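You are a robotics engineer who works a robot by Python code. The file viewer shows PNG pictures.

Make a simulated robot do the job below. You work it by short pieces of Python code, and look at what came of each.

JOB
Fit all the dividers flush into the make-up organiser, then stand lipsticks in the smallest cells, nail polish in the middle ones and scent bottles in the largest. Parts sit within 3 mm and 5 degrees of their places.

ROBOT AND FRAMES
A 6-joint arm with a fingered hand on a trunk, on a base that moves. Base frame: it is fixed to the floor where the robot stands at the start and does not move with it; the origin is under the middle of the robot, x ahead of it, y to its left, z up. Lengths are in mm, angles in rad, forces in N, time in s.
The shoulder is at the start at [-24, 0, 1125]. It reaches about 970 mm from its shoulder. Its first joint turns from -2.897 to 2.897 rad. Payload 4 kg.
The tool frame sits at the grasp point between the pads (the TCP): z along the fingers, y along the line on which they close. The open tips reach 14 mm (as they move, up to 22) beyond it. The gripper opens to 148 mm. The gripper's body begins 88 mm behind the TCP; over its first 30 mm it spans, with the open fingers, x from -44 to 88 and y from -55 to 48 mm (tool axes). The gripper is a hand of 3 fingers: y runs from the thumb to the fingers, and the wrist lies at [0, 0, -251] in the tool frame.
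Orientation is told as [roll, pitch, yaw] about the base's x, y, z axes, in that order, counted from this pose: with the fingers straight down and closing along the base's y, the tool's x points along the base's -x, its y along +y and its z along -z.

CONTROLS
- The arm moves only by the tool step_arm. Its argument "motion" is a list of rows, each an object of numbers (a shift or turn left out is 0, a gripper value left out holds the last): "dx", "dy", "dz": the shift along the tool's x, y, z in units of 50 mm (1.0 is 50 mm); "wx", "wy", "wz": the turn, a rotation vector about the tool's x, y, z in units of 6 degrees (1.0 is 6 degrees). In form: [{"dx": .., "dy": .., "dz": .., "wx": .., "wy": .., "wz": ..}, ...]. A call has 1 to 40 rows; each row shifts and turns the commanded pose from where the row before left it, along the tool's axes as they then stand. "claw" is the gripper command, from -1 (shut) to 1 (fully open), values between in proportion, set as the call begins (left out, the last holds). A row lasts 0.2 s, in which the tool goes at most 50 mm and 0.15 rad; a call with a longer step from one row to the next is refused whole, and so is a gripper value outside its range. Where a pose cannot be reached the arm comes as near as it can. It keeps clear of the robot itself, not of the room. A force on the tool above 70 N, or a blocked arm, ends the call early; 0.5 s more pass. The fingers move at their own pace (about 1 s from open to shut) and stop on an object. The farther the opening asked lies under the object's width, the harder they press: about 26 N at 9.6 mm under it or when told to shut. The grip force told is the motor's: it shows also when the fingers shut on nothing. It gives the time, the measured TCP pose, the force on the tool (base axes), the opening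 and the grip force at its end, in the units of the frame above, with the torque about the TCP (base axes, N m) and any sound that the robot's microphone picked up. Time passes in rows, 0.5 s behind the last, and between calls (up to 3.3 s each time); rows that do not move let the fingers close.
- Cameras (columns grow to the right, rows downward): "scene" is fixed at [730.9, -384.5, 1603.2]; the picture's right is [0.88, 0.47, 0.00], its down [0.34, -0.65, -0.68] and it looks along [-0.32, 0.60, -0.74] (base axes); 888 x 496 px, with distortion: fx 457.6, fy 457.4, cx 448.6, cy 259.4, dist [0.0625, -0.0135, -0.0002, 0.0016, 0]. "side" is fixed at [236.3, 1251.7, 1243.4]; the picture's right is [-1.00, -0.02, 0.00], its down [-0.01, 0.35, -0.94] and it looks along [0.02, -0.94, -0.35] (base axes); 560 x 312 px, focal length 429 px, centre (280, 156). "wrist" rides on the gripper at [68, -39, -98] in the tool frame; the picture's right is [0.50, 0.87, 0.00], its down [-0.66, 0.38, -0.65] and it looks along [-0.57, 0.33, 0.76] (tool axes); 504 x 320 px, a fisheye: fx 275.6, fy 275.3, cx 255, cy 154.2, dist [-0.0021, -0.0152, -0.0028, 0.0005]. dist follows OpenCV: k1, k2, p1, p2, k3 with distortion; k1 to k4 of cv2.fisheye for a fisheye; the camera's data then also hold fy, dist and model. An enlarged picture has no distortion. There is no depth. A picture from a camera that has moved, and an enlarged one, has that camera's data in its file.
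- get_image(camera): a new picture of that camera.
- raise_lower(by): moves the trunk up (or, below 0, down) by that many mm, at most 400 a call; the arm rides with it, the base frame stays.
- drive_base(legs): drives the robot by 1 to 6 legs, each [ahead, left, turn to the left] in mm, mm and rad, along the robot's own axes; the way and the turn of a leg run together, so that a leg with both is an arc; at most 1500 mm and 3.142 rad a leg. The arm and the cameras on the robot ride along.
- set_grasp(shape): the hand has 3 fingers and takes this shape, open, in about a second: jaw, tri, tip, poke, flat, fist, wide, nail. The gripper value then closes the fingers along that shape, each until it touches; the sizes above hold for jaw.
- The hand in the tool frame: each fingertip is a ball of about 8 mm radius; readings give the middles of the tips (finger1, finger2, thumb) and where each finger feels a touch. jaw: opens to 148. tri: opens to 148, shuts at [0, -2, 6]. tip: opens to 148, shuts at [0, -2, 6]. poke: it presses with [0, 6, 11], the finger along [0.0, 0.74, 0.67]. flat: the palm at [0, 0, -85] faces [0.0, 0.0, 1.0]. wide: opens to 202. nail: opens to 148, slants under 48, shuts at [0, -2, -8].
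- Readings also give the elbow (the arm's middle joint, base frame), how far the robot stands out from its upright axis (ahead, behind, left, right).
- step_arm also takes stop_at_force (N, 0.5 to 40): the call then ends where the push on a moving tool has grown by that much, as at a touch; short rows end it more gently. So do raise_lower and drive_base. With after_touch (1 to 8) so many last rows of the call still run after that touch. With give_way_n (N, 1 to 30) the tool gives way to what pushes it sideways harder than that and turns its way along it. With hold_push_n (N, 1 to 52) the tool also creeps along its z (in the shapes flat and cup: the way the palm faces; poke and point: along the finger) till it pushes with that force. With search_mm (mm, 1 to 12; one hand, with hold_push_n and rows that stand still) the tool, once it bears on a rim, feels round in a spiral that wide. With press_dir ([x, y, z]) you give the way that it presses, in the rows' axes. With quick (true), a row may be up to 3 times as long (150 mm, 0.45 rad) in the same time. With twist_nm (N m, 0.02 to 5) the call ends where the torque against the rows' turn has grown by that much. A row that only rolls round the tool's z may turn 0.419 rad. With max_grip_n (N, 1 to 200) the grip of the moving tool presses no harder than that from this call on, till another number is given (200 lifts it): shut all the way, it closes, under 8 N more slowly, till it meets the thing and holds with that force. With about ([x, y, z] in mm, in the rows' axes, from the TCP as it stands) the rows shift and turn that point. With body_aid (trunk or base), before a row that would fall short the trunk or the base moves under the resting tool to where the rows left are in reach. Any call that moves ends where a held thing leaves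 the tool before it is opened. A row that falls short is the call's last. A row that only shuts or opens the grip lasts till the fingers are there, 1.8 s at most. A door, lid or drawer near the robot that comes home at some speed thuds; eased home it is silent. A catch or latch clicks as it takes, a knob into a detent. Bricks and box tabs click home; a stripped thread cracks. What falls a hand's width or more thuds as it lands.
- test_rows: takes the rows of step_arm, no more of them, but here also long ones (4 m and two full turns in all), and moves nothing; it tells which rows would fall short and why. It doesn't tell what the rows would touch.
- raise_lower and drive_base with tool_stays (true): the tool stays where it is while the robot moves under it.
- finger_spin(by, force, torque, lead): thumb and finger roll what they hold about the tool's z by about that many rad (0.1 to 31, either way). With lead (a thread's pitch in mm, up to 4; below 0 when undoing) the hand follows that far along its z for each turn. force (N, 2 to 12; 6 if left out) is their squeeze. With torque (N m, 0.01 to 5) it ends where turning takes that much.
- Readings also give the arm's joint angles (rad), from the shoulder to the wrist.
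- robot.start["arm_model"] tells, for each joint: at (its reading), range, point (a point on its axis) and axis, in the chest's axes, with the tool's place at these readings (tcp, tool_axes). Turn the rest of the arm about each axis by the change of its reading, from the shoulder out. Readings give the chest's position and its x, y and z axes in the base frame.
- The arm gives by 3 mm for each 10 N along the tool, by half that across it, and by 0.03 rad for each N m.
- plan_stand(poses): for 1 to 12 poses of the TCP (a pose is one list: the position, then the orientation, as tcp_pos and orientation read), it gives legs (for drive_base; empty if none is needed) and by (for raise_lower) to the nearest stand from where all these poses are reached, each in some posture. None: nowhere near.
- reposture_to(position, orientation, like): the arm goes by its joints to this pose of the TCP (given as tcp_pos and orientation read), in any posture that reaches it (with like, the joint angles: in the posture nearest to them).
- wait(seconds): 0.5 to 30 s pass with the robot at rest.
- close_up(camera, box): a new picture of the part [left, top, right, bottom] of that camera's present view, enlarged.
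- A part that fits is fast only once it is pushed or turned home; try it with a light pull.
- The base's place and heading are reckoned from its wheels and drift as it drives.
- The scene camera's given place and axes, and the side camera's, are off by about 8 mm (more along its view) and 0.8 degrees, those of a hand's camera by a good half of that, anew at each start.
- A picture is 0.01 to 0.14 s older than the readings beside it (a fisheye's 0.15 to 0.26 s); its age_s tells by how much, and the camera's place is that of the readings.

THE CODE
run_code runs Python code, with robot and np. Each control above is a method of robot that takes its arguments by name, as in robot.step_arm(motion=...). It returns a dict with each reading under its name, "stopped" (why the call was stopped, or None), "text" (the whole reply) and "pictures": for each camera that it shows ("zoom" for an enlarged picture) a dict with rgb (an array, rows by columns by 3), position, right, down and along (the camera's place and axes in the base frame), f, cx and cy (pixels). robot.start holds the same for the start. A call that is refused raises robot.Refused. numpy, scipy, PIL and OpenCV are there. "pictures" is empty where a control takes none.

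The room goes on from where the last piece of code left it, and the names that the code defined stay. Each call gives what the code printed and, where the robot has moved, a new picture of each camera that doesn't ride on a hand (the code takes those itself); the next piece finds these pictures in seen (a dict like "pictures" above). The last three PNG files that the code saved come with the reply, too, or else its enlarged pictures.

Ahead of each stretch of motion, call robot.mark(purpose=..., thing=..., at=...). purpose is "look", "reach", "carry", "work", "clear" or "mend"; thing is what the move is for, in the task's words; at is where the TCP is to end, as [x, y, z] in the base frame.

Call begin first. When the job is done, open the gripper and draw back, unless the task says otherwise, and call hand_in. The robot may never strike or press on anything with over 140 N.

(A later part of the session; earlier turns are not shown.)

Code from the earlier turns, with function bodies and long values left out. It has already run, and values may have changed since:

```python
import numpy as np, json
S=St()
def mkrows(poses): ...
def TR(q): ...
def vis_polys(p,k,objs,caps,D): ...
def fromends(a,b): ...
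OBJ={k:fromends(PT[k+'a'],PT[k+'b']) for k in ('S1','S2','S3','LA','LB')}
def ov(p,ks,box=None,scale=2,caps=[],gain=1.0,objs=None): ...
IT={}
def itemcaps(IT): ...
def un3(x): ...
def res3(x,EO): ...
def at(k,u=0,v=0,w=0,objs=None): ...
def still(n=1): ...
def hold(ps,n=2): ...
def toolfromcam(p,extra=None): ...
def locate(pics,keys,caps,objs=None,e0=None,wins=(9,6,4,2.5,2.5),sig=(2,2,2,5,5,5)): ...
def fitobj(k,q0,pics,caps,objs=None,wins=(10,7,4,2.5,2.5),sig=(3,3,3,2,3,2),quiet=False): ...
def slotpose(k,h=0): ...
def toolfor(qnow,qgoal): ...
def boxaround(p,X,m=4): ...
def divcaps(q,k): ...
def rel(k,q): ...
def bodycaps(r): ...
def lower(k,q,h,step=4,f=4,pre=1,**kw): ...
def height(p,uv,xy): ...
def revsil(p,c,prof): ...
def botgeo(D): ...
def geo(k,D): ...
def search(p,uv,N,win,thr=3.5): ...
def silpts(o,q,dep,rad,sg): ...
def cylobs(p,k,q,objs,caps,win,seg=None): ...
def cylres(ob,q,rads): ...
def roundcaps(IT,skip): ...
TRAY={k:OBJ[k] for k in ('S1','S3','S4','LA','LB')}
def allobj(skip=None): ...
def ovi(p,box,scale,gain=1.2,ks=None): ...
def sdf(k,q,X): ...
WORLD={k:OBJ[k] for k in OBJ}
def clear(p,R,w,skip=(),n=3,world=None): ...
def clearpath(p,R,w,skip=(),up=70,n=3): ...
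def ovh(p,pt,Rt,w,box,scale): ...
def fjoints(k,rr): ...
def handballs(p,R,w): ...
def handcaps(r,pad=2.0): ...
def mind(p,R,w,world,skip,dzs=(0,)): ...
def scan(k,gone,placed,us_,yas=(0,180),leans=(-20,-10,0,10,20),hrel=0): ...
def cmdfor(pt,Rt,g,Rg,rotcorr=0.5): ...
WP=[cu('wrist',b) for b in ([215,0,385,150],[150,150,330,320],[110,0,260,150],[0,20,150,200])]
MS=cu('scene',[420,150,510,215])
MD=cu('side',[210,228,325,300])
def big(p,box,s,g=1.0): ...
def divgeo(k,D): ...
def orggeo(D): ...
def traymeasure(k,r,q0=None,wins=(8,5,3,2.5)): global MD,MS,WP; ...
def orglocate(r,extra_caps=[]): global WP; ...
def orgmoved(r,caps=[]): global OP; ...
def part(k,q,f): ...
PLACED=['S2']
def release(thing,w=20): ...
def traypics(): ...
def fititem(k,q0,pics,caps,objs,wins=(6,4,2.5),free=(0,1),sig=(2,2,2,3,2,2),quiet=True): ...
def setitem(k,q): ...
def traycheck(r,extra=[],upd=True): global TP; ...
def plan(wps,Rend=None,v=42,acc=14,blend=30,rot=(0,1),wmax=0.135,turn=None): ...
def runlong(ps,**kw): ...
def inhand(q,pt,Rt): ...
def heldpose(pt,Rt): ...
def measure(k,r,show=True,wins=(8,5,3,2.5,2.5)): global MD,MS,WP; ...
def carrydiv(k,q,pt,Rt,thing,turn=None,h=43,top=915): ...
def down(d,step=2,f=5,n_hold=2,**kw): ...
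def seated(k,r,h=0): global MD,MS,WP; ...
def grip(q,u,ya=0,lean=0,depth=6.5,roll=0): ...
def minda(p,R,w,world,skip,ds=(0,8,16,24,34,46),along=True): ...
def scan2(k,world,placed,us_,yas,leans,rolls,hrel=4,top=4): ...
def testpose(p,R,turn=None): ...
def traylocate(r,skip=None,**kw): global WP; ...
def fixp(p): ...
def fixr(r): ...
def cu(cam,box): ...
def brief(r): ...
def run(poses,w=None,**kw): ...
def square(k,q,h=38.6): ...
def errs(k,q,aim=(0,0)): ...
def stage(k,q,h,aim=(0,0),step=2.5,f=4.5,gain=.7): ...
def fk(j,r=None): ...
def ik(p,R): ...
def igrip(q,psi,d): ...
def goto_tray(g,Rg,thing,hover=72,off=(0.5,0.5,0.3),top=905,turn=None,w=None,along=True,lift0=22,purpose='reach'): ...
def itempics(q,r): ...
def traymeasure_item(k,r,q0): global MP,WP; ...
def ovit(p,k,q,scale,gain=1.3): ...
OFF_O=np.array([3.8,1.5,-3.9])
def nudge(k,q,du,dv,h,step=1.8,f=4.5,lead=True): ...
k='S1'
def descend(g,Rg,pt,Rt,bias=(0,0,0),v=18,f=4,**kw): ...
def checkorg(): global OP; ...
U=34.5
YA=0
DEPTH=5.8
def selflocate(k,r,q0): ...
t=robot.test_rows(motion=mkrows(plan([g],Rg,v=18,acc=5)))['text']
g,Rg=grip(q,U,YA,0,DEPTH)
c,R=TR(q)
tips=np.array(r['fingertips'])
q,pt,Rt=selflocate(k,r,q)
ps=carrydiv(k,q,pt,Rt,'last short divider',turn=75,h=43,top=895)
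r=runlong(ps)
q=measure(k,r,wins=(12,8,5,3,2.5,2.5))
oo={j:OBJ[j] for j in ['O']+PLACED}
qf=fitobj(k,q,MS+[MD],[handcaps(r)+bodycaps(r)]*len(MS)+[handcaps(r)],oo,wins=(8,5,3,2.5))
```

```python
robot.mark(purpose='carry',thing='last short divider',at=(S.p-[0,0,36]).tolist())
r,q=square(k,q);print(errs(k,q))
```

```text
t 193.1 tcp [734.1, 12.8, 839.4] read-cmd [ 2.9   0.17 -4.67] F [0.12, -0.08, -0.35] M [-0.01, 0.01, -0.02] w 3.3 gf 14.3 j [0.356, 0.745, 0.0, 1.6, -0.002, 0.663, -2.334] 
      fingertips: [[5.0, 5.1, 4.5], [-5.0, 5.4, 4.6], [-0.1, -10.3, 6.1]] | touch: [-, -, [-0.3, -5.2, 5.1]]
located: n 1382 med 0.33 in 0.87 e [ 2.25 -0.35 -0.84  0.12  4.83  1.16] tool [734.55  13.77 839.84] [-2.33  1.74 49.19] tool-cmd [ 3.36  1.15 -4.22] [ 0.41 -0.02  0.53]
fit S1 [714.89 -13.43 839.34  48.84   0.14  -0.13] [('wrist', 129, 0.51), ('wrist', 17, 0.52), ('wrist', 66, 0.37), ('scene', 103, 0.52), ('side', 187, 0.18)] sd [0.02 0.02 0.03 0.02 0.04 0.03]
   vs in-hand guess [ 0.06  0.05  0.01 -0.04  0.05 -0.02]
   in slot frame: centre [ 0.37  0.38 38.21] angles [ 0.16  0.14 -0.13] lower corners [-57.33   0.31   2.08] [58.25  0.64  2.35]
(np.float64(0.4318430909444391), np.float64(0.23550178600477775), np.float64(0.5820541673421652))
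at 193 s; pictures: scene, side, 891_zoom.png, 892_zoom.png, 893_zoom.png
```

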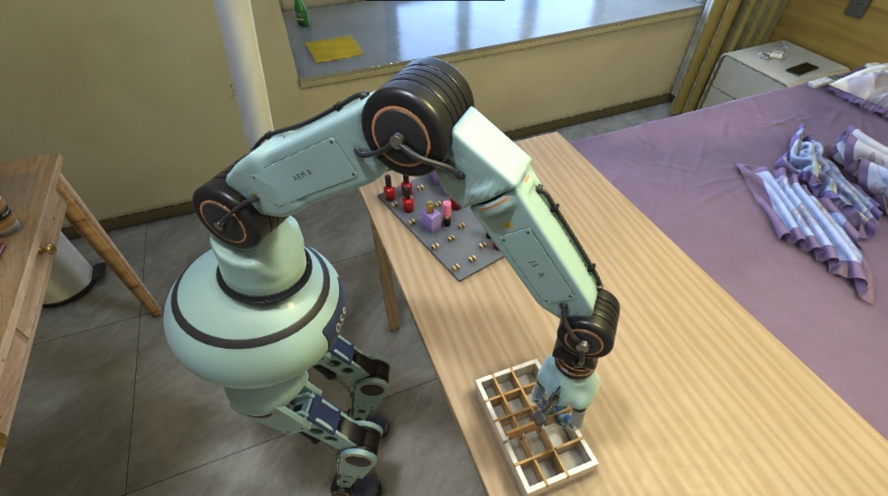

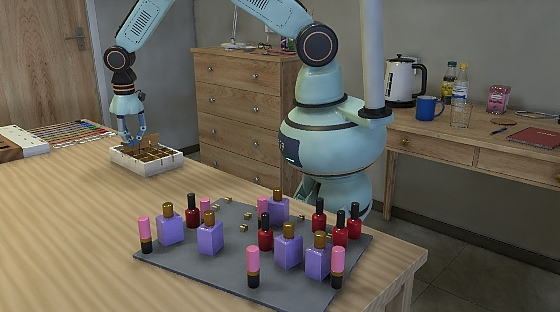

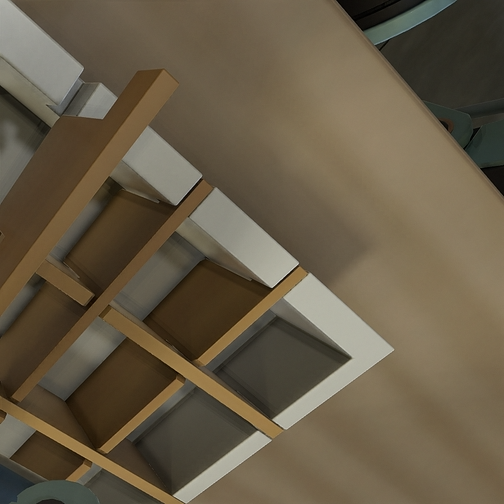

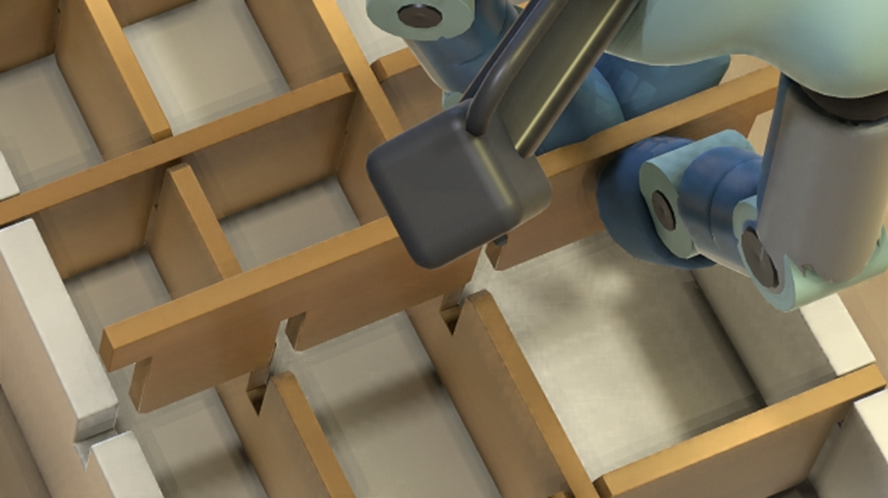

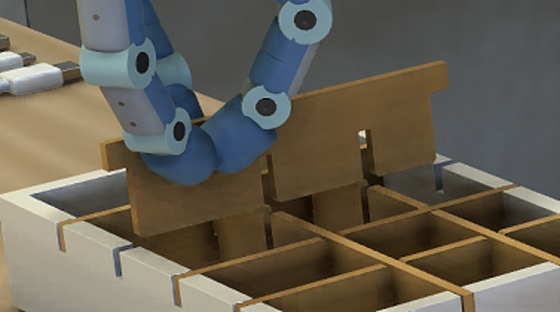

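```python
r,q,e=nudge(k,q,-0.45,-0.15,19.8,step=3)
```

```text
t 195.3 tcp [734.6, 13.0, 823.9] read-cmd [ 3.59  0.81 -1.76] F [0.88, 0.01, -0.13] M [0.0, -0.01, -0.01] w 3.3 gf 15.1 j [0.354, 0.778, 0.0, 1.595, -0.002, 0.635, -2.332] 
      fingertips: [[5.0, 5.1, 4.5], [-5.0, 5.4, 4.6], [-0.1, -10.3, 6.1]] | touch: [-, -, [-0.3, -4.1, 5.5]]
located: n 1345 med 0.41 in 0.79 e [ 0.87  0.23 -0.74 -1.29  3.64 -0.72] tool [734.12  14.2  822.78] [-2.32  1.7  49.19] tool-cmd [ 3.1   2.01 -2.88] [ 0.42 -0.06  0.53]
fit S1 [714.65 -13.04 822.39  49.16  -0.17   0.09] [('wrist', 118, 0.49), ('wrist', 16, 0.26), ('wrist', 2, 0.14), ('wrist', 65, 0.37), ('scene', 89, 0.56), ('side', 112, 0.2)] sd [0.02 0.03 0.04 0.02 0.04 0.05]
   vs in-hand guess [ 0.2  -0.03  0.14  0.32 -0.32  0.26]
   in slot frame: centre [ 0.51  0.82 21.27] angles [ 0.49 -0.17  0.09] lower corners [-57.33   0.22 -14.64] [ 58.24   1.2  -14.83]
   errs u, v ends [0.47 0.26 1.31] h 21.3
at 195 s; pictures: scene, side, 902_zoom.png, 903_zoom.png, 904_zoom.png
```

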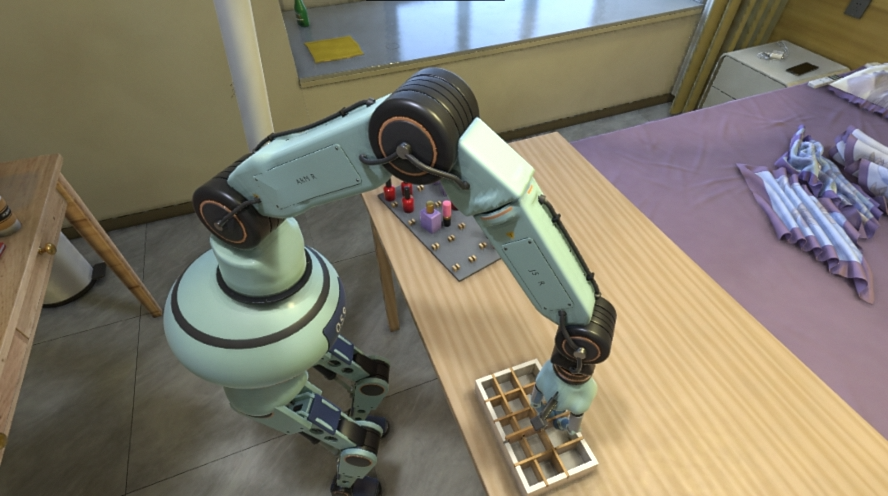

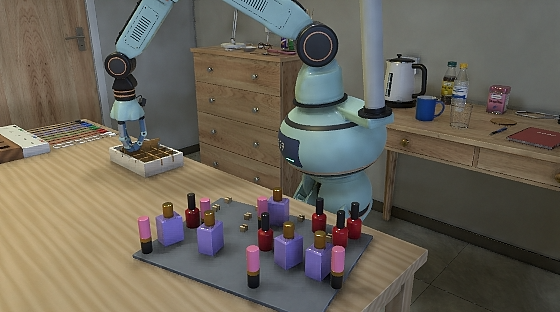

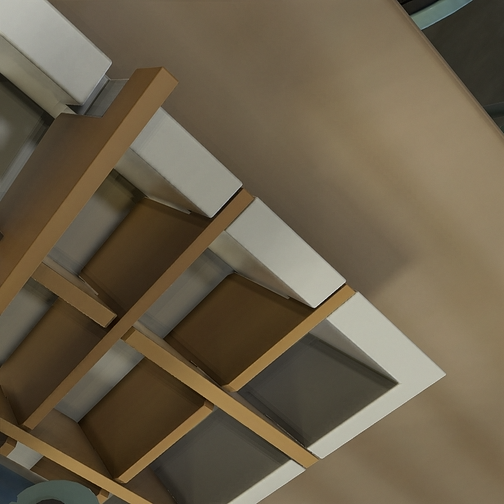

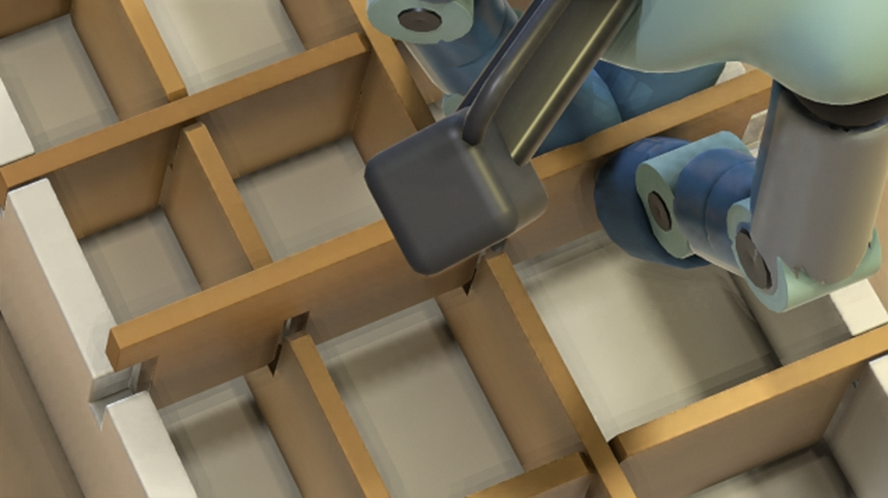

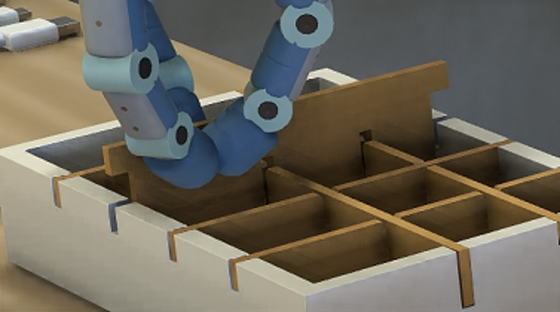

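```python
r,q,e=nudge(k,q,-0.55,-0.85,19.2)
```

```text
t 196.5 tcp [735.6, 13.2, 821.4] read-cmd [ 4.31  1.98 -2.19] F [-0.38, -0.63, -0.02] M [0.01, 0.01, -0.02] w 3.3 gf 14.6 j [0.356, 0.784, 0.0, 1.59, -0.002, 0.635, -2.332] 
      fingertips: [[5.0, 5.1, 4.5], [-5.0, 5.4, 4.6], [-0.1, -10.3, 6.1]] | touch: [-, -, [-0.4, -5.0, 4.8]]
located: n 1338 med 0.41 in 0.76 e [ 1.71 -0.65 -0.07  0.87  2.68  0.44] tool [735.05  13.42 821.04] [-2.28  1.57 49.11] tool-cmd [ 3.76  2.21 -2.55] [ 0.46 -0.19  0.45]
fit S1 [715.52 -13.58 820.83  48.87  -0.07   0.56] [('wrist', 108, 0.58), ('wrist', 13, 0.63), ('wrist', 67, 0.45), ('scene', 86, 0.43), ('side', 109, 0.18)] sd [0.02 0.03 0.03 0.03 0.04 0.04]
   vs in-hand guess [-0.03  0.21  0.26 -0.2   0.06  0.6 ]
   in slot frame: centre [ 0.68 -0.19 19.71] angles [ 0.2  -0.07  0.56] lower corners [-57.46  -0.43 -15.72] [ 58.11  -0.03 -16.86]
   errs u, v ends [ 0.43 -0.41  0.02] h 19.7
at 197 s; pictures: scene, side, 913_zoom.png, 914_zoom.png, 915_zoom.png
```

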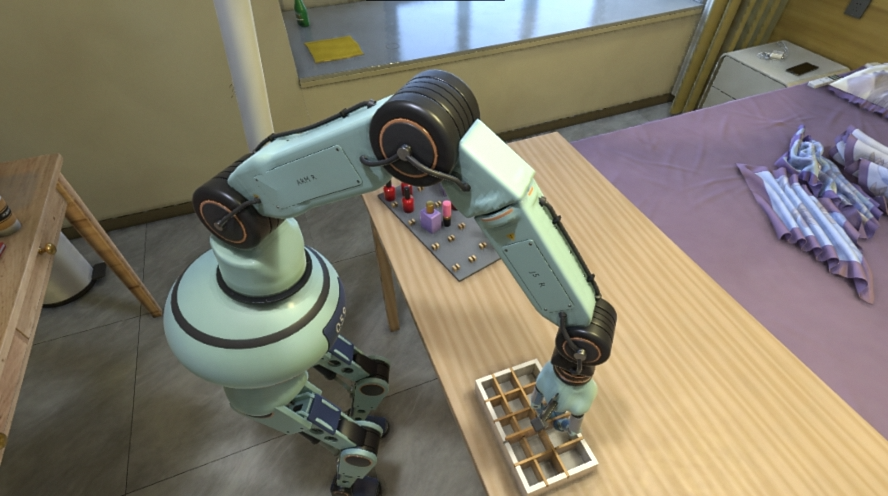

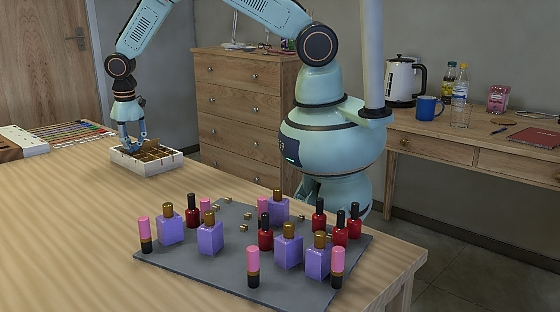

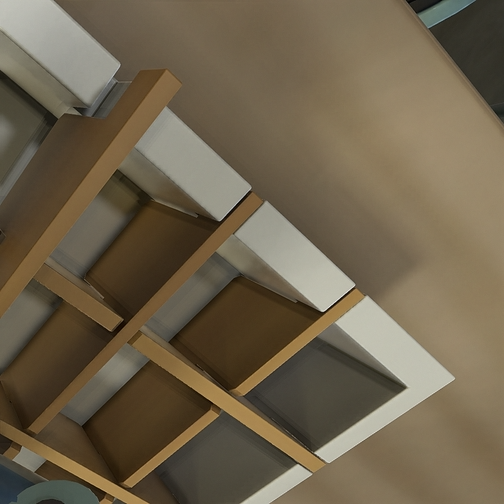

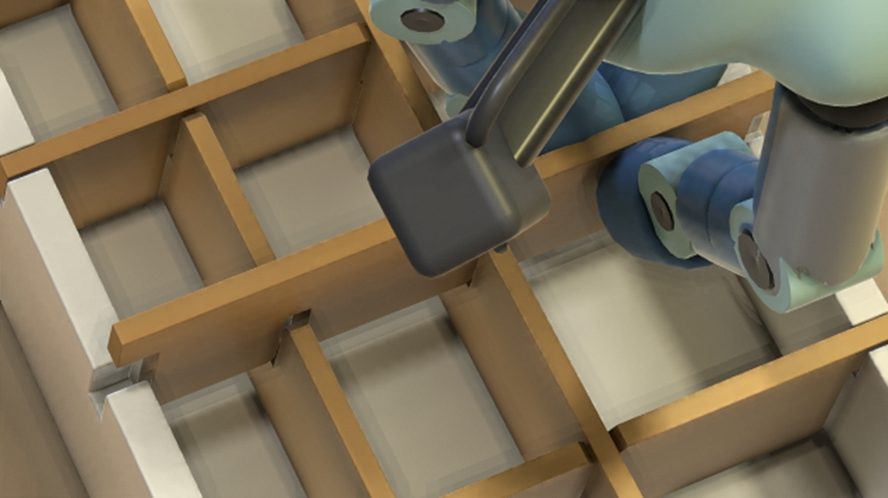

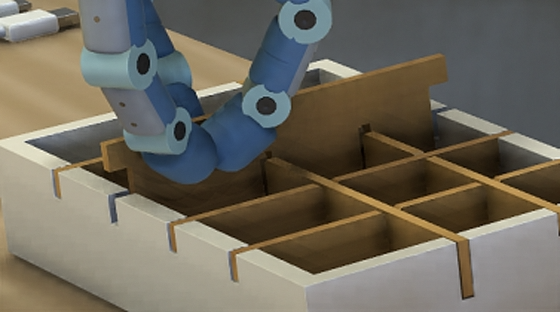

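```python
r,q,e=nudge(k,q,-0.5,0.35,11.6,step=1.6)
```

```text
t 198.5 tcp [733.1, 11.9, 813.4] read-cmd [ 2.4   0.83 -2.08] F [1.01, 1.63, 0.09] M [-0.03, 0.0, 0.03] w 3.2 gf 15.2 j [0.356, 0.798, 0.0, 1.593, -0.002, 0.618, -2.334] 
      fingertips: [[5.0, 5.1, 4.5], [-5.3, 4.3, 5.4], [-0.1, -10.3, 6.1]] | touch: [-, -, [-0.6, -4.8, 5.0]]
located: n 1223 med 0.42 in 0.72 e [ 2.48 -0.64  0.14 -0.96  6.63 -0.77] tool [733.72  13.12 812.71] [-2.25  1.79 49.19] tool-cmd [ 3.03  2.05 -2.77] [0.5  0.03 0.54]
fit S1 [714.24 -13.99 812.45  48.83  -0.15   0.07] [('wrist', 109, 0.45), ('wrist', 15, 0.24), ('wrist', 5, 0.04), ('wrist', 67, 0.4), ('scene', 61, 0.45), ('side', 86, 0.27)] sd [0.03 0.04 0.04 0.03 0.04 0.05]
   vs in-hand guess [ 0.01 -0.08 -0.17 -0.13 -0.12 -0.71]
   in slot frame: centre [-0.48  0.49 11.33] angles [ 0.16 -0.15  0.07] lower corners [-58.31   0.24 -24.6 ] [ 57.27   0.56 -24.74]
   errs u, v ends [-0.51  0.3   0.64] h 11.3
at 199 s; pictures: scene, side, 924_zoom.png, 925_zoom.png, 926_zoom.png
```

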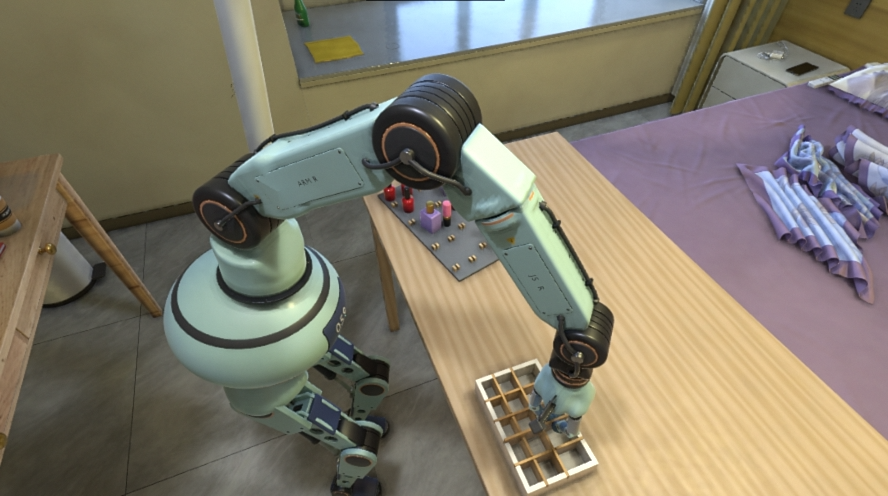

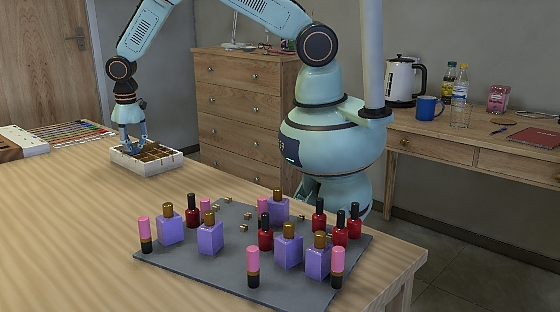

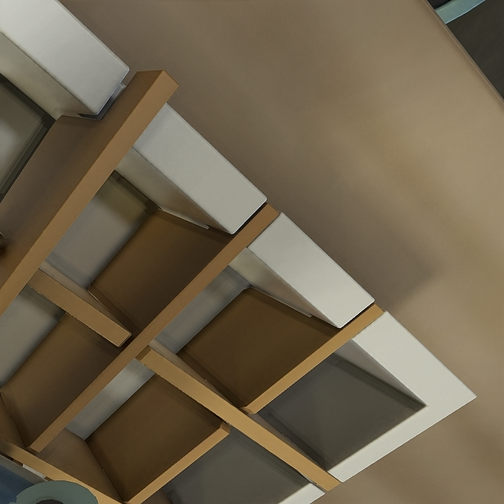

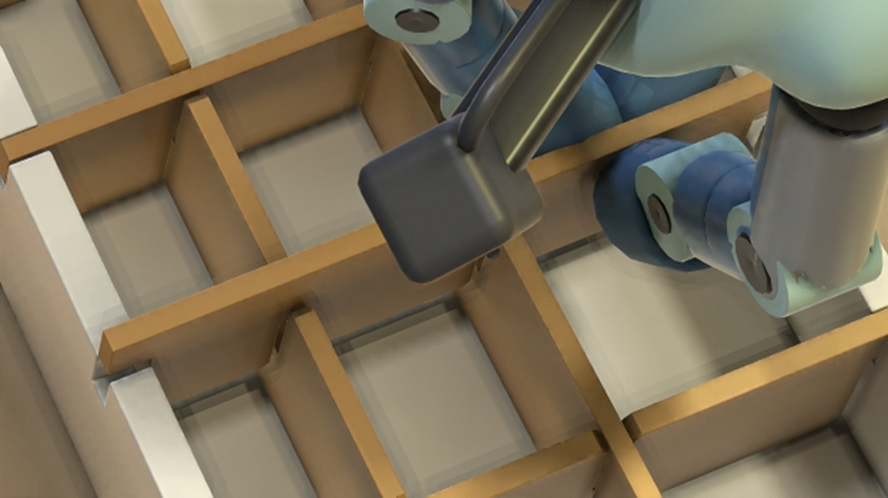

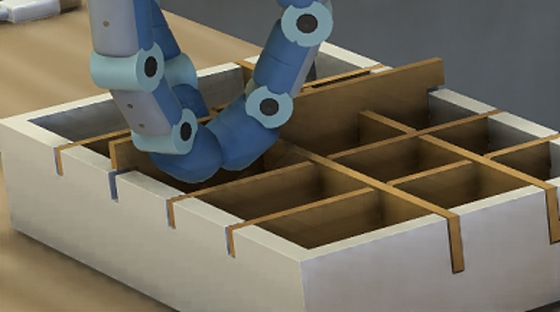

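```python
p0=S.p.copy()
ps=[(p0+[0.15,0,-0.6],S.R),(p0+[0.2,0,-1.5],S.R),(p0+[0.2,0,-2.7],S.R),(p0+[0.2,0,-4.0],S.R)]
r=run(hold(ps,2),stop_at_force=4.5);q=measure(k,r,show=False)
if r['stopped']: S.p=S.tool[0]-OFF_O
print(errs(k,q))
```

```text
t 199.9 tcp [733.8, 12.2, 810.9] read-cmd [ 2.9   1.13 -0.58] F [0.09, -0.13, 2.64] M [0.0, -0.01, 0.01] w 3.2 gf 14.9 j [0.356, 0.803, 0.0, 1.593, 0.0, 0.613, -2.334] 
      fingertips: [[5.0, 5.1, 4.5], [-5.3, 4.3, 5.4], [-0.1, -10.3, 6.1]] | touch: [-, -, [0.1, -5.0, 5.2]]
located: n 1191 med 0.52 in 0.61 e [ 1.39 -0.78 -0.93  2.73  3.91 -2.67] tool [733.27  12.69 809.85] [-2.22  1.48 49.04] tool-cmd [ 2.38  1.62 -1.63] [ 0.52 -0.28  0.38]
fit S1 [713.82 -14.76 808.63  49.05   0.09  -2.23] [('wrist', 108, 0.52), ('wrist', 15, 0.12), ('wrist', 5, 0.14), ('wrist', 59, 0.63), ('scene', 65, 0.38), ('side', 56, 0.46)] sd [0.03 0.04 0.06 0.03 0.05 0.06]
   vs in-hand guess [ 0.1  -0.39 -0.79  0.38  0.22 -1.99]
   in slot frame: centre [-1.32  0.31  7.5 ] angles [ 0.38  0.09 -2.23] lower corners [-57.67  -0.01 -30.72] [ 57.82   0.75 -26.22]
(np.float64(-0.35143418735896403), np.float64(-0.08471832258882686), np.float64(0.734077413062313))
at 200 s; pictures: scene, side, 935_zoom.png, 936_zoom.png, 937_zoom.png
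```

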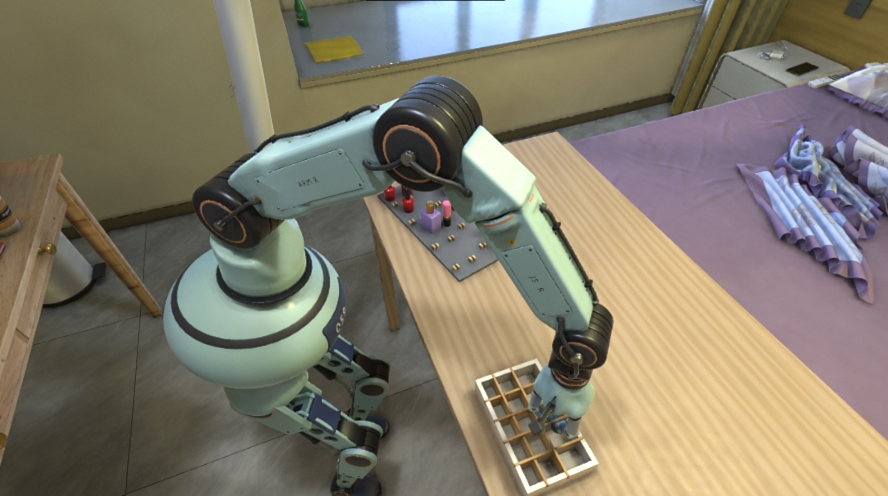

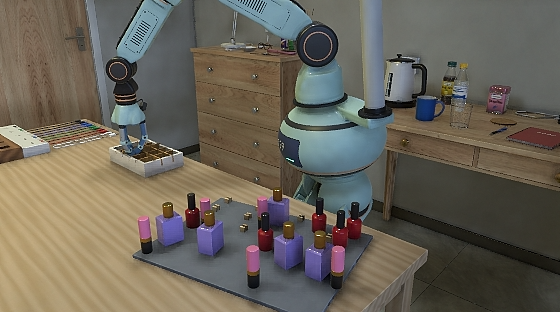

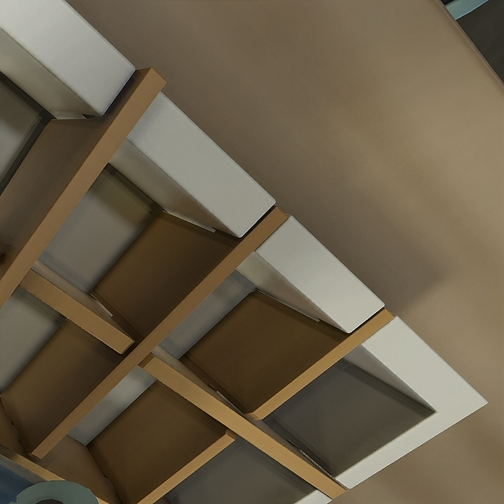

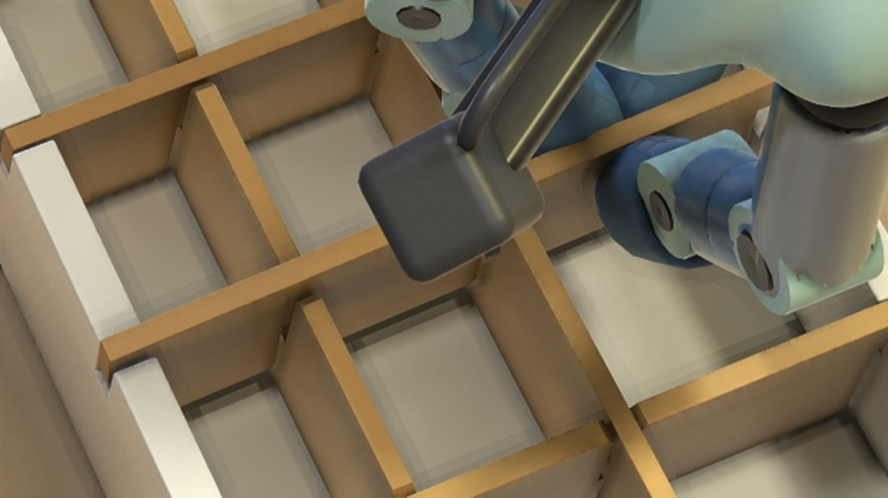

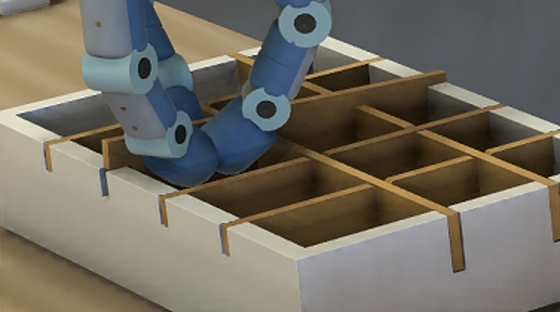

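```python
robot.mark(purpose='work',thing='last short divider',at=(S.p-[0,0,3]).tolist())
c,R=TR(slotpose(k));p0=S.p.copy()
ps=[(p0+R@[0.06*(i+1),-0.2*(i+1),0],S.R) for i in range(5)]
r=run(hold(ps,2));q=measure(k,r,show=False);print(errs(k,q))
```

```text
t 201.4 tcp [734.3, 11.9, 810.9] read-cmd [ 2.45  1.26 -0.58] F [-2.36, -0.1, 3.45] M [0.02, 0.0, 0.01] w 3.3 gf 15.0 j [0.356, 0.805, 0.0, 1.588, 0.0, 0.616, -2.334] 
      fingertips: [[5.0, 5.1, 4.5], [-5.1, 5.1, 5.0], [-0.1, -10.3, 6.1]] | touch: [-, -, [-0.4, -5.3, 5.1]]
located: n 1195 med 0.53 in 0.62 e [ 1.61 -0.19 -1.15  2.22  4.64 -1.66] tool [733.76  12.49 809.81] [-2.17  1.52 49.04] tool-cmd [ 1.91  1.85 -1.66] [ 0.58 -0.24  0.38]
fit S1 [713.92 -14.95 807.91  49.03   0.35  -2.82] [('wrist', 106, 0.49), ('wrist', 16, 0.36), ('wrist', 5, 0.09), ('wrist', 59, 0.26), ('scene', 66, 0.45), ('side', 69, 0.19)] sd [0.02 0.03 0.05 0.03 0.05 0.06]
   vs in-hand guess [-0.39  0.01 -0.69 -0.02  0.2  -0.63]
   in slot frame: centre [-1.41  0.11  6.79] angles [ 0.35  0.35 -2.82] lower corners [-57.36  -0.02 -32.01] [ 58.08   0.69 -26.32]
(np.float64(-0.1795153761978019), np.float64(-0.2084642785686233), np.float64(0.5516929518917035))
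at 201 s; pictures: scene, side, 946_zoom.png, 947_zoom.png, 948_zoom.png
```

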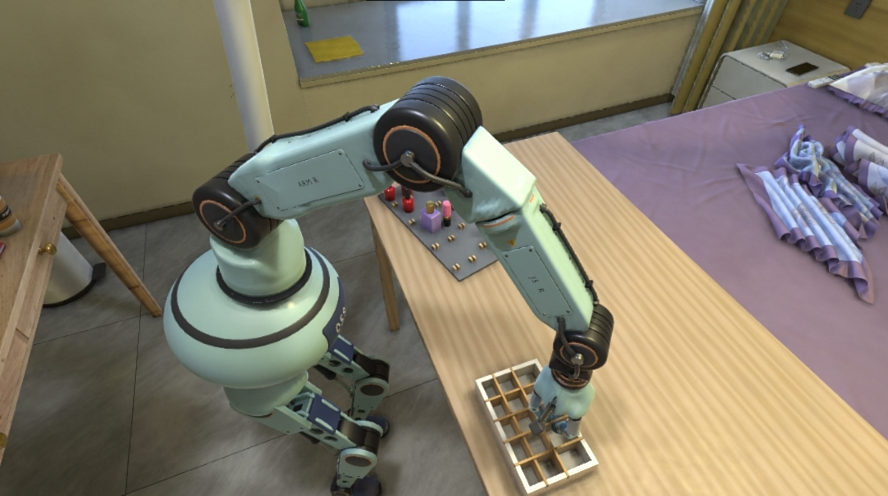

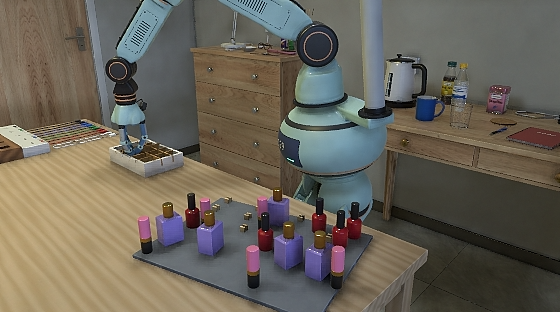

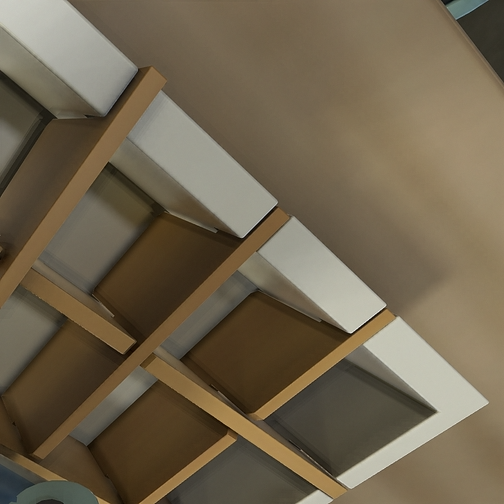

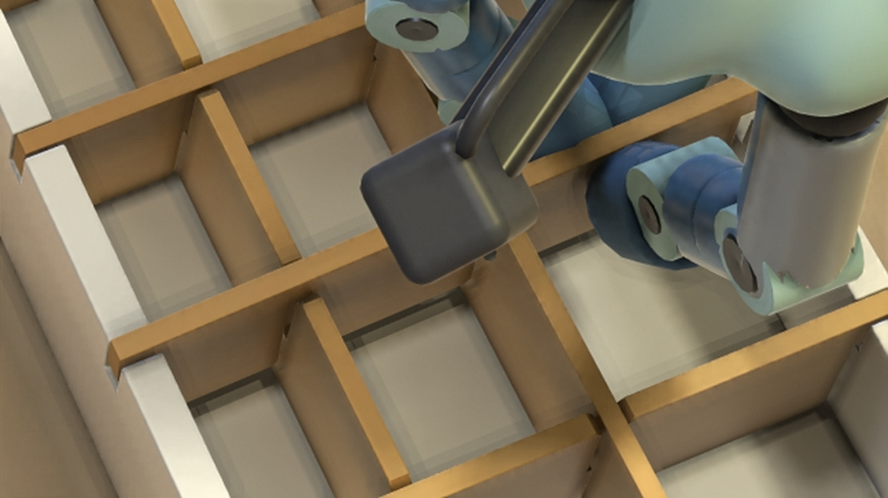

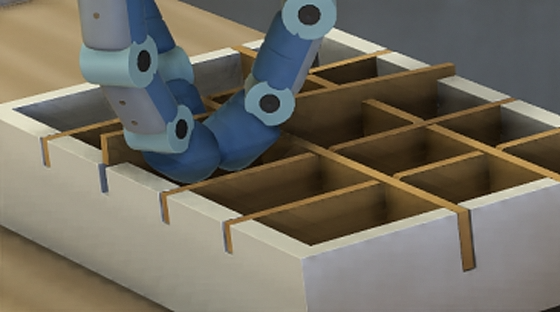

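```python
p0=S.p.copy()
ps=[(p0+R@[-0.05*(i+1),-0.16*(i+1),0]+[0,0,0.12*(i+1)],S.R) for i in range(4)]
r=run(hold(ps,2));q=measure(k,r,show=False);print(errs(k,q))
```

```text
t 202.7 tcp [734.6, 11.9, 810.1] read-cmd [ 2.41  1.84 -1.86] F [-2.23, 1.74, -0.06] M [0.0, 0.01, 0.03] w 3.3 gf 15.1 j [0.358, 0.806, 0.0, 1.585, 0.0, 0.618, -2.335] 
      fingertips: [[5.0, 5.1, 4.5], [-5.1, 5.1, 5.0], [-0.1, -10.3, 6.1]] | touch: [-, -, [0.2, -5.1, 4.5]]
located: n 1166 med 0.53 in 0.63 e [ 2.87 -0.24 -0.86  2.02  2.76 -3.14] tool [734.71  12.19 809.87] [-2.2   1.53 49.07] tool-cmd [ 2.51  2.13 -2.09] [ 0.55 -0.23  0.42]
fit S1 [714.36 -14.59 808.09  48.29  -2.59  -1.61] [('wrist', 102, 0.38), ('wrist', 15, 0.23), ('wrist', 6, 0.66), ('wrist', 62, 0.2), ('scene', 52, 1.44), ('side', 41, 0.39)] sd [0.03 0.04 0.06 0.03 0.05 0.07]
   vs in-hand guess [-0.52  0.67  0.11 -0.78 -2.91  1.19]
   in slot frame: centre [-0.85  0.02  6.97] angles [-0.39 -2.59 -1.61] lower corners [-57.61  -1.23 -30.61] [ 57.92  -2.01 -27.35]
(np.float64(-0.1527691269640925), np.float64(-0.01993184052779189), np.float64(-0.856823293151457))
at 203 s; pictures: scene, side, 957_zoom.png, 958_zoom.png, 959_zoom.png
```

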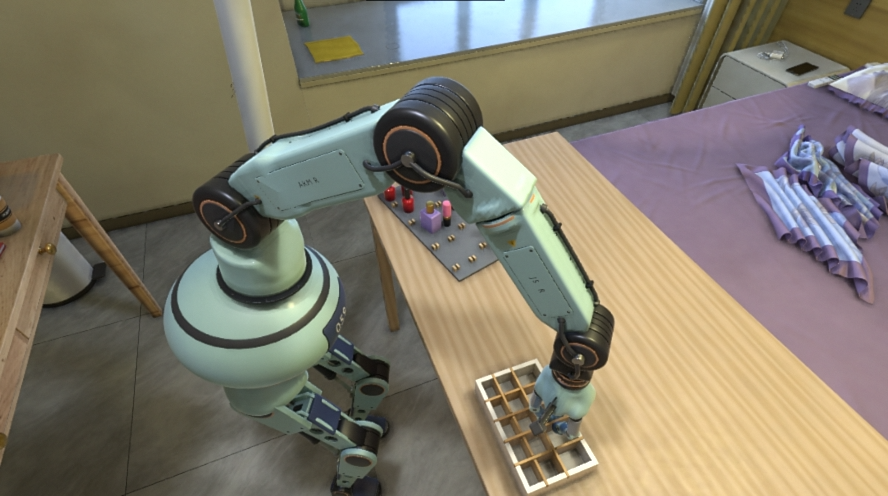

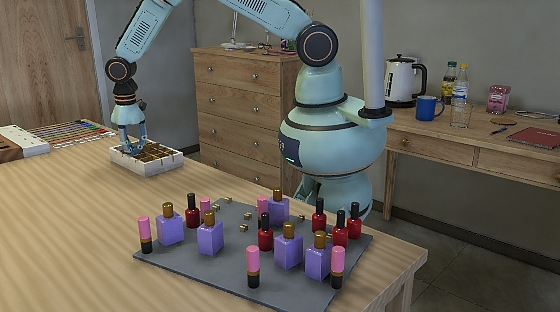

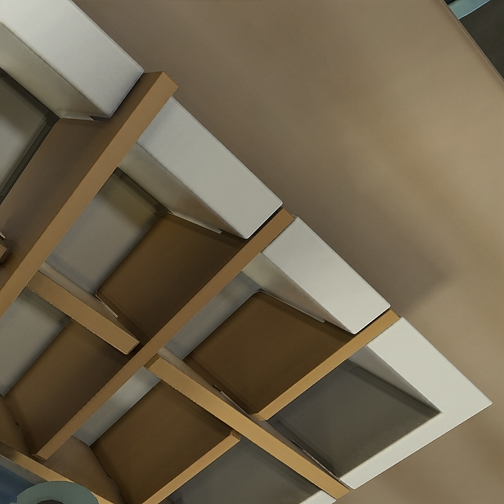

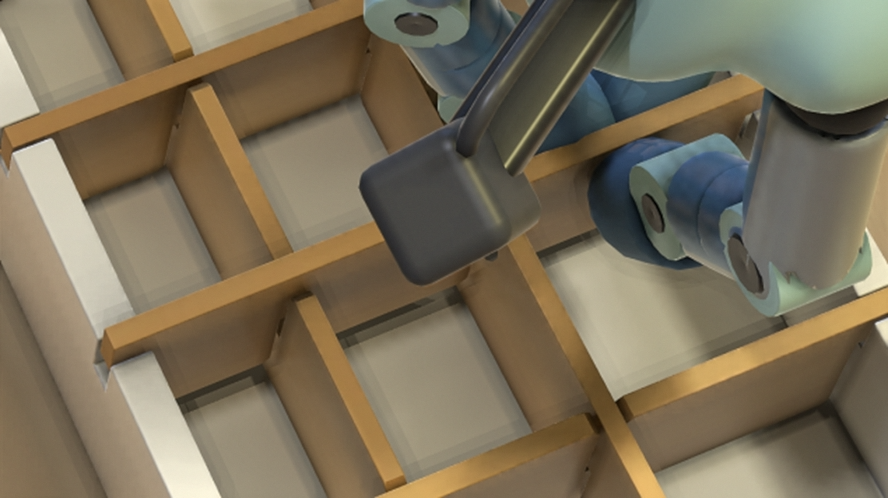

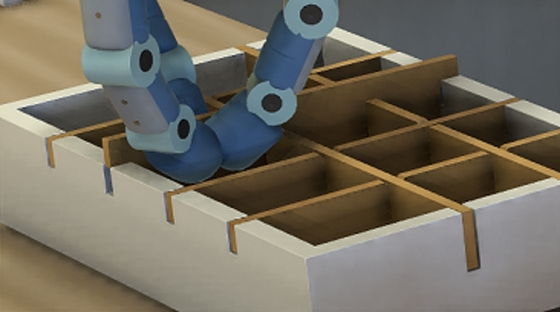

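```python
q0=slotpose(k,8.6);q0[3]-=0.1;inhand(q0,*S.tool);q=measure(k,r,show=True);print(errs(k,q))
W2_={j:OBJ[j] for j in PLACED};W2_['O']=OBJ['O']
for dz in (0,2,3,4):
  for w in (2,10,12): print(dz,w,mind(S.tool[0]-[0,0,dz],S.tool[1],w,W2_,[])[:2])
```

```text
located: n 1178 med 0.54 in 0.63 e [ 2.93 -0.29 -0.87  2.29  3.07 -2.98] tool [734.72  12.18 809.87] [-2.17  1.53 49.08] tool-cmd [ 2.53  2.11 -2.09] [ 0.57 -0.23  0.43]
fit S1 [714.77 -14.68 808.94  48.63  -0.03  -0.91] [('wrist', 110, 0.52), ('wrist', 15, 0.3), ('wrist', 4, 0.05), ('wrist', 64, 0.34), ('scene', 63, 0.64), ('side', 70, 0.18)] sd [0.03 0.04 0.04 0.03 0.05 0.06]
   vs in-hand guess [-0.18 -0.7  -0.79  0.04 -0.05 -0.91]
   in slot frame: centre [-0.65 -0.35  7.81] angles [-0.05 -0.03 -0.91] lower corners [-57.86  -0.32 -29.1 ] [ 57.71  -0.42 -27.26]
(np.float64(-0.2486336159493935), np.float64(-0.3057524367471802), np.float64(-0.40893012218972213))
0 2 [(0.9, 'LA', 'f1.0'), (2.4, 'O', 'f2.0')]
0 10 [(-1.3, 'LA', 'f1.0'), (0.3, 'O', 'f2.0')]
0 12 [(-2.0, 'LA', 'f1.0'), (-0.2, 'O', 'f2.0')]
2 2 [(-0.7, 'LA', 'f1.0'), (1.0, 'O', 'f2.0')]
2 10 [(-2.9, 'LA', 'f1.0'), (-1.2, 'O', 'f2.0')]
2 12 [(-3.4, 'LA', 'f1.0'), (-1.8, 'O', 'f2.0')]
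3 2 [(-1.3, 'LA', 'f1.0'), (0.2, 'O', 'f2.0')]
3 10 [(-3.5, 'LA', 'f1.0'), (-1.9, 'O', 'f2.0')]
3 12 [(-4.1, 'LA', 'f1.0'), (-2.5, 'O', 'f2.0')]
4 2 [(-2.1, 'LA', 'f1.0'), (-0.6, 'O', 'f2.0')]
4 10 [(-4.1, 'LA', 'f1.0'), (-2.7, 'O', 'f2.0')]
4 12 [(-4.8, 'LA', 'f1.0'), (-3.2, 'O', 'f2.0')]
at 203 s; pictures: ov.png
```

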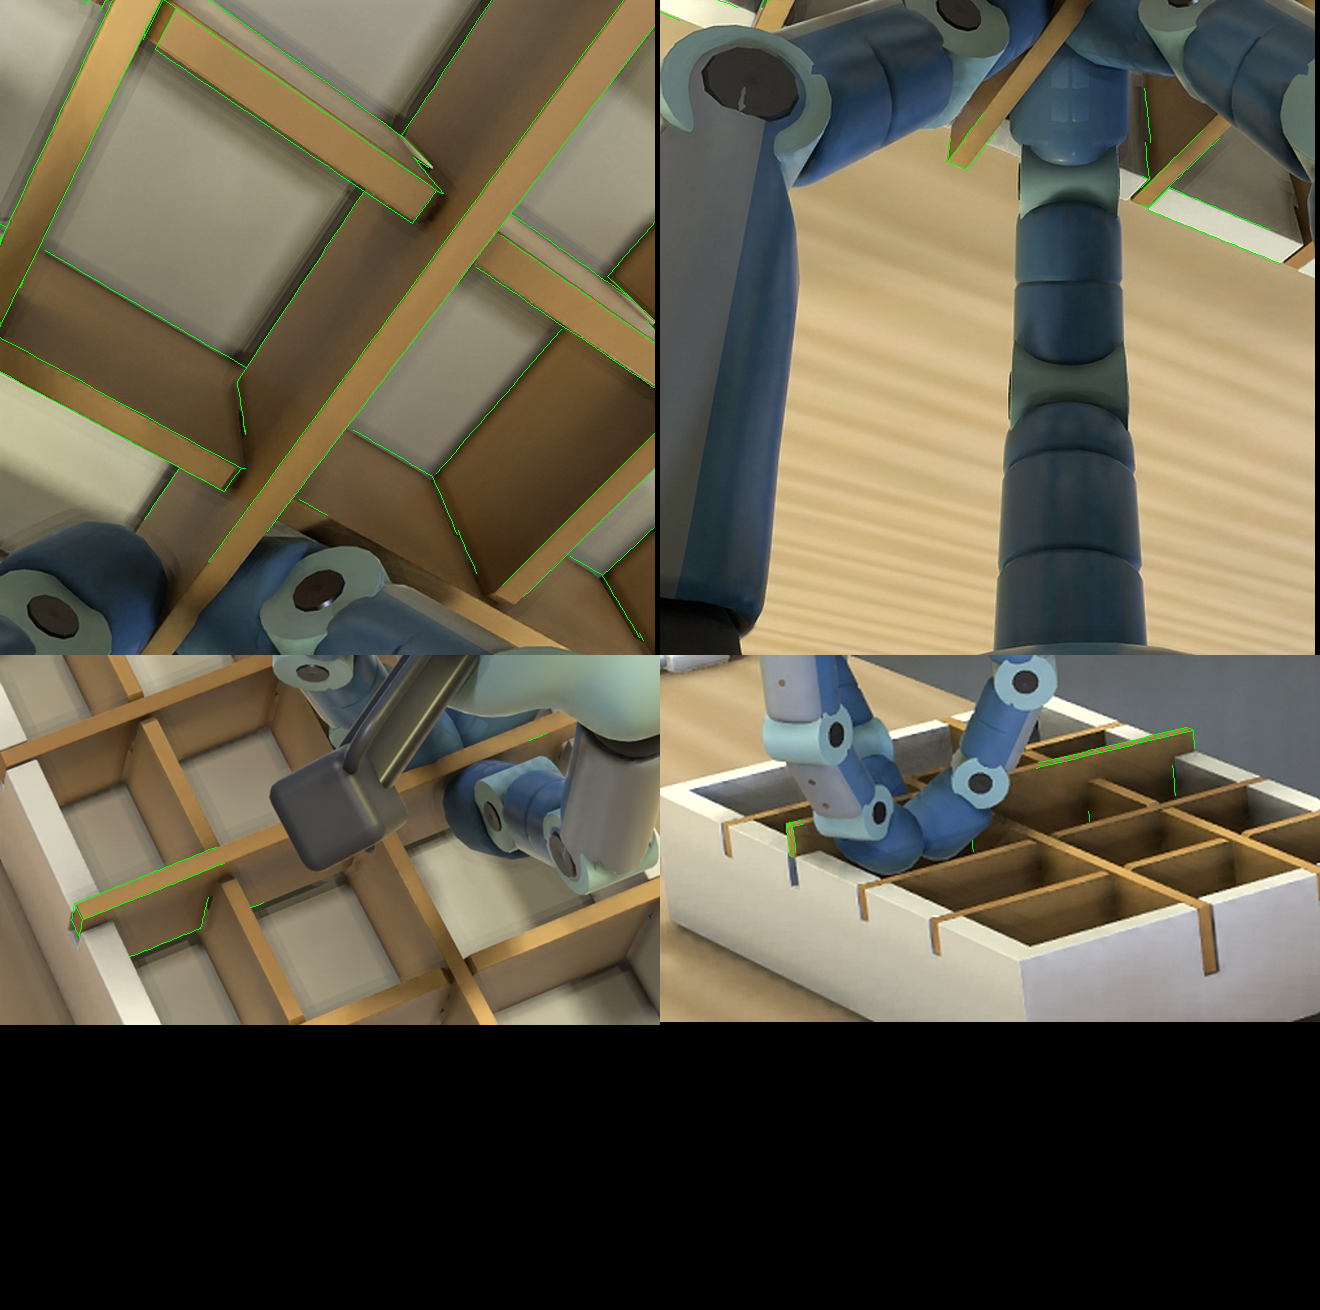

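```python
robot.mark(purpose='clear',thing='last short divider',at=(S.p+[0,0,40]).tolist())
r=run([(S.p+R@[0.3,0.4,0],S.R)],w=12.5);print(r['text'].split('joint')[0])
q=seated(k,r)
```

```text
t 204.0 tcp [735.7, 11.2, 809.1] read-cmd [ 3.61  0.65 -2.86] F [-0.3, 0.0, -0.5] M [-0.01, 0.0, 0.01] w 10.7 gf 0.1 j [0.358, 0.808, 0.0, 1.585, -0.002, 0.616, -2.335] 
      fingertips: [[9.1, 7.6, 5.3], [-9.4, 7.3, 5.2], [0.4, -12.9, 6.5]] | touch: [-, [-8.7, 0.1, 5.3], -]
t: 204.0
tcp_pos: [735.4, 16.7, 809.1]
orientation: [-0.039, 0.028, 0.867]
contact_force: [-0.3, 0.0, -0.5]
moment: [-0.01, 0.0, 0.01]
width: 10.7
gripper_force: 0.1
shape: jaw
fingertips: [[9.1, 7.6, 5.3], [-9.4, 7.3, 5.2], [0.4, -12.9, 6.5]]
touch: [-, [-8.7, 0.1, 5.3], -]

fit S1 [714.29 -11.97 801.51  49.13  -3.42  -0.23] [('scene', 2, 0.32), ('scene', 48, 0.1), ('side', 30, 0.55)] sd [0.1  0.12 0.13 0.07 0.12 0.14]
   in slot frame: centre [1.07 1.8  0.39] angles [ 0.45 -3.42 -0.23] lower corners [-56.55  -0.81 -35.78] [ 59.02   0.1  -35.32]
at 204 s; pictures: scene, side, 971_zoom.png, 972_zoom.png, 973_zoom.png
```

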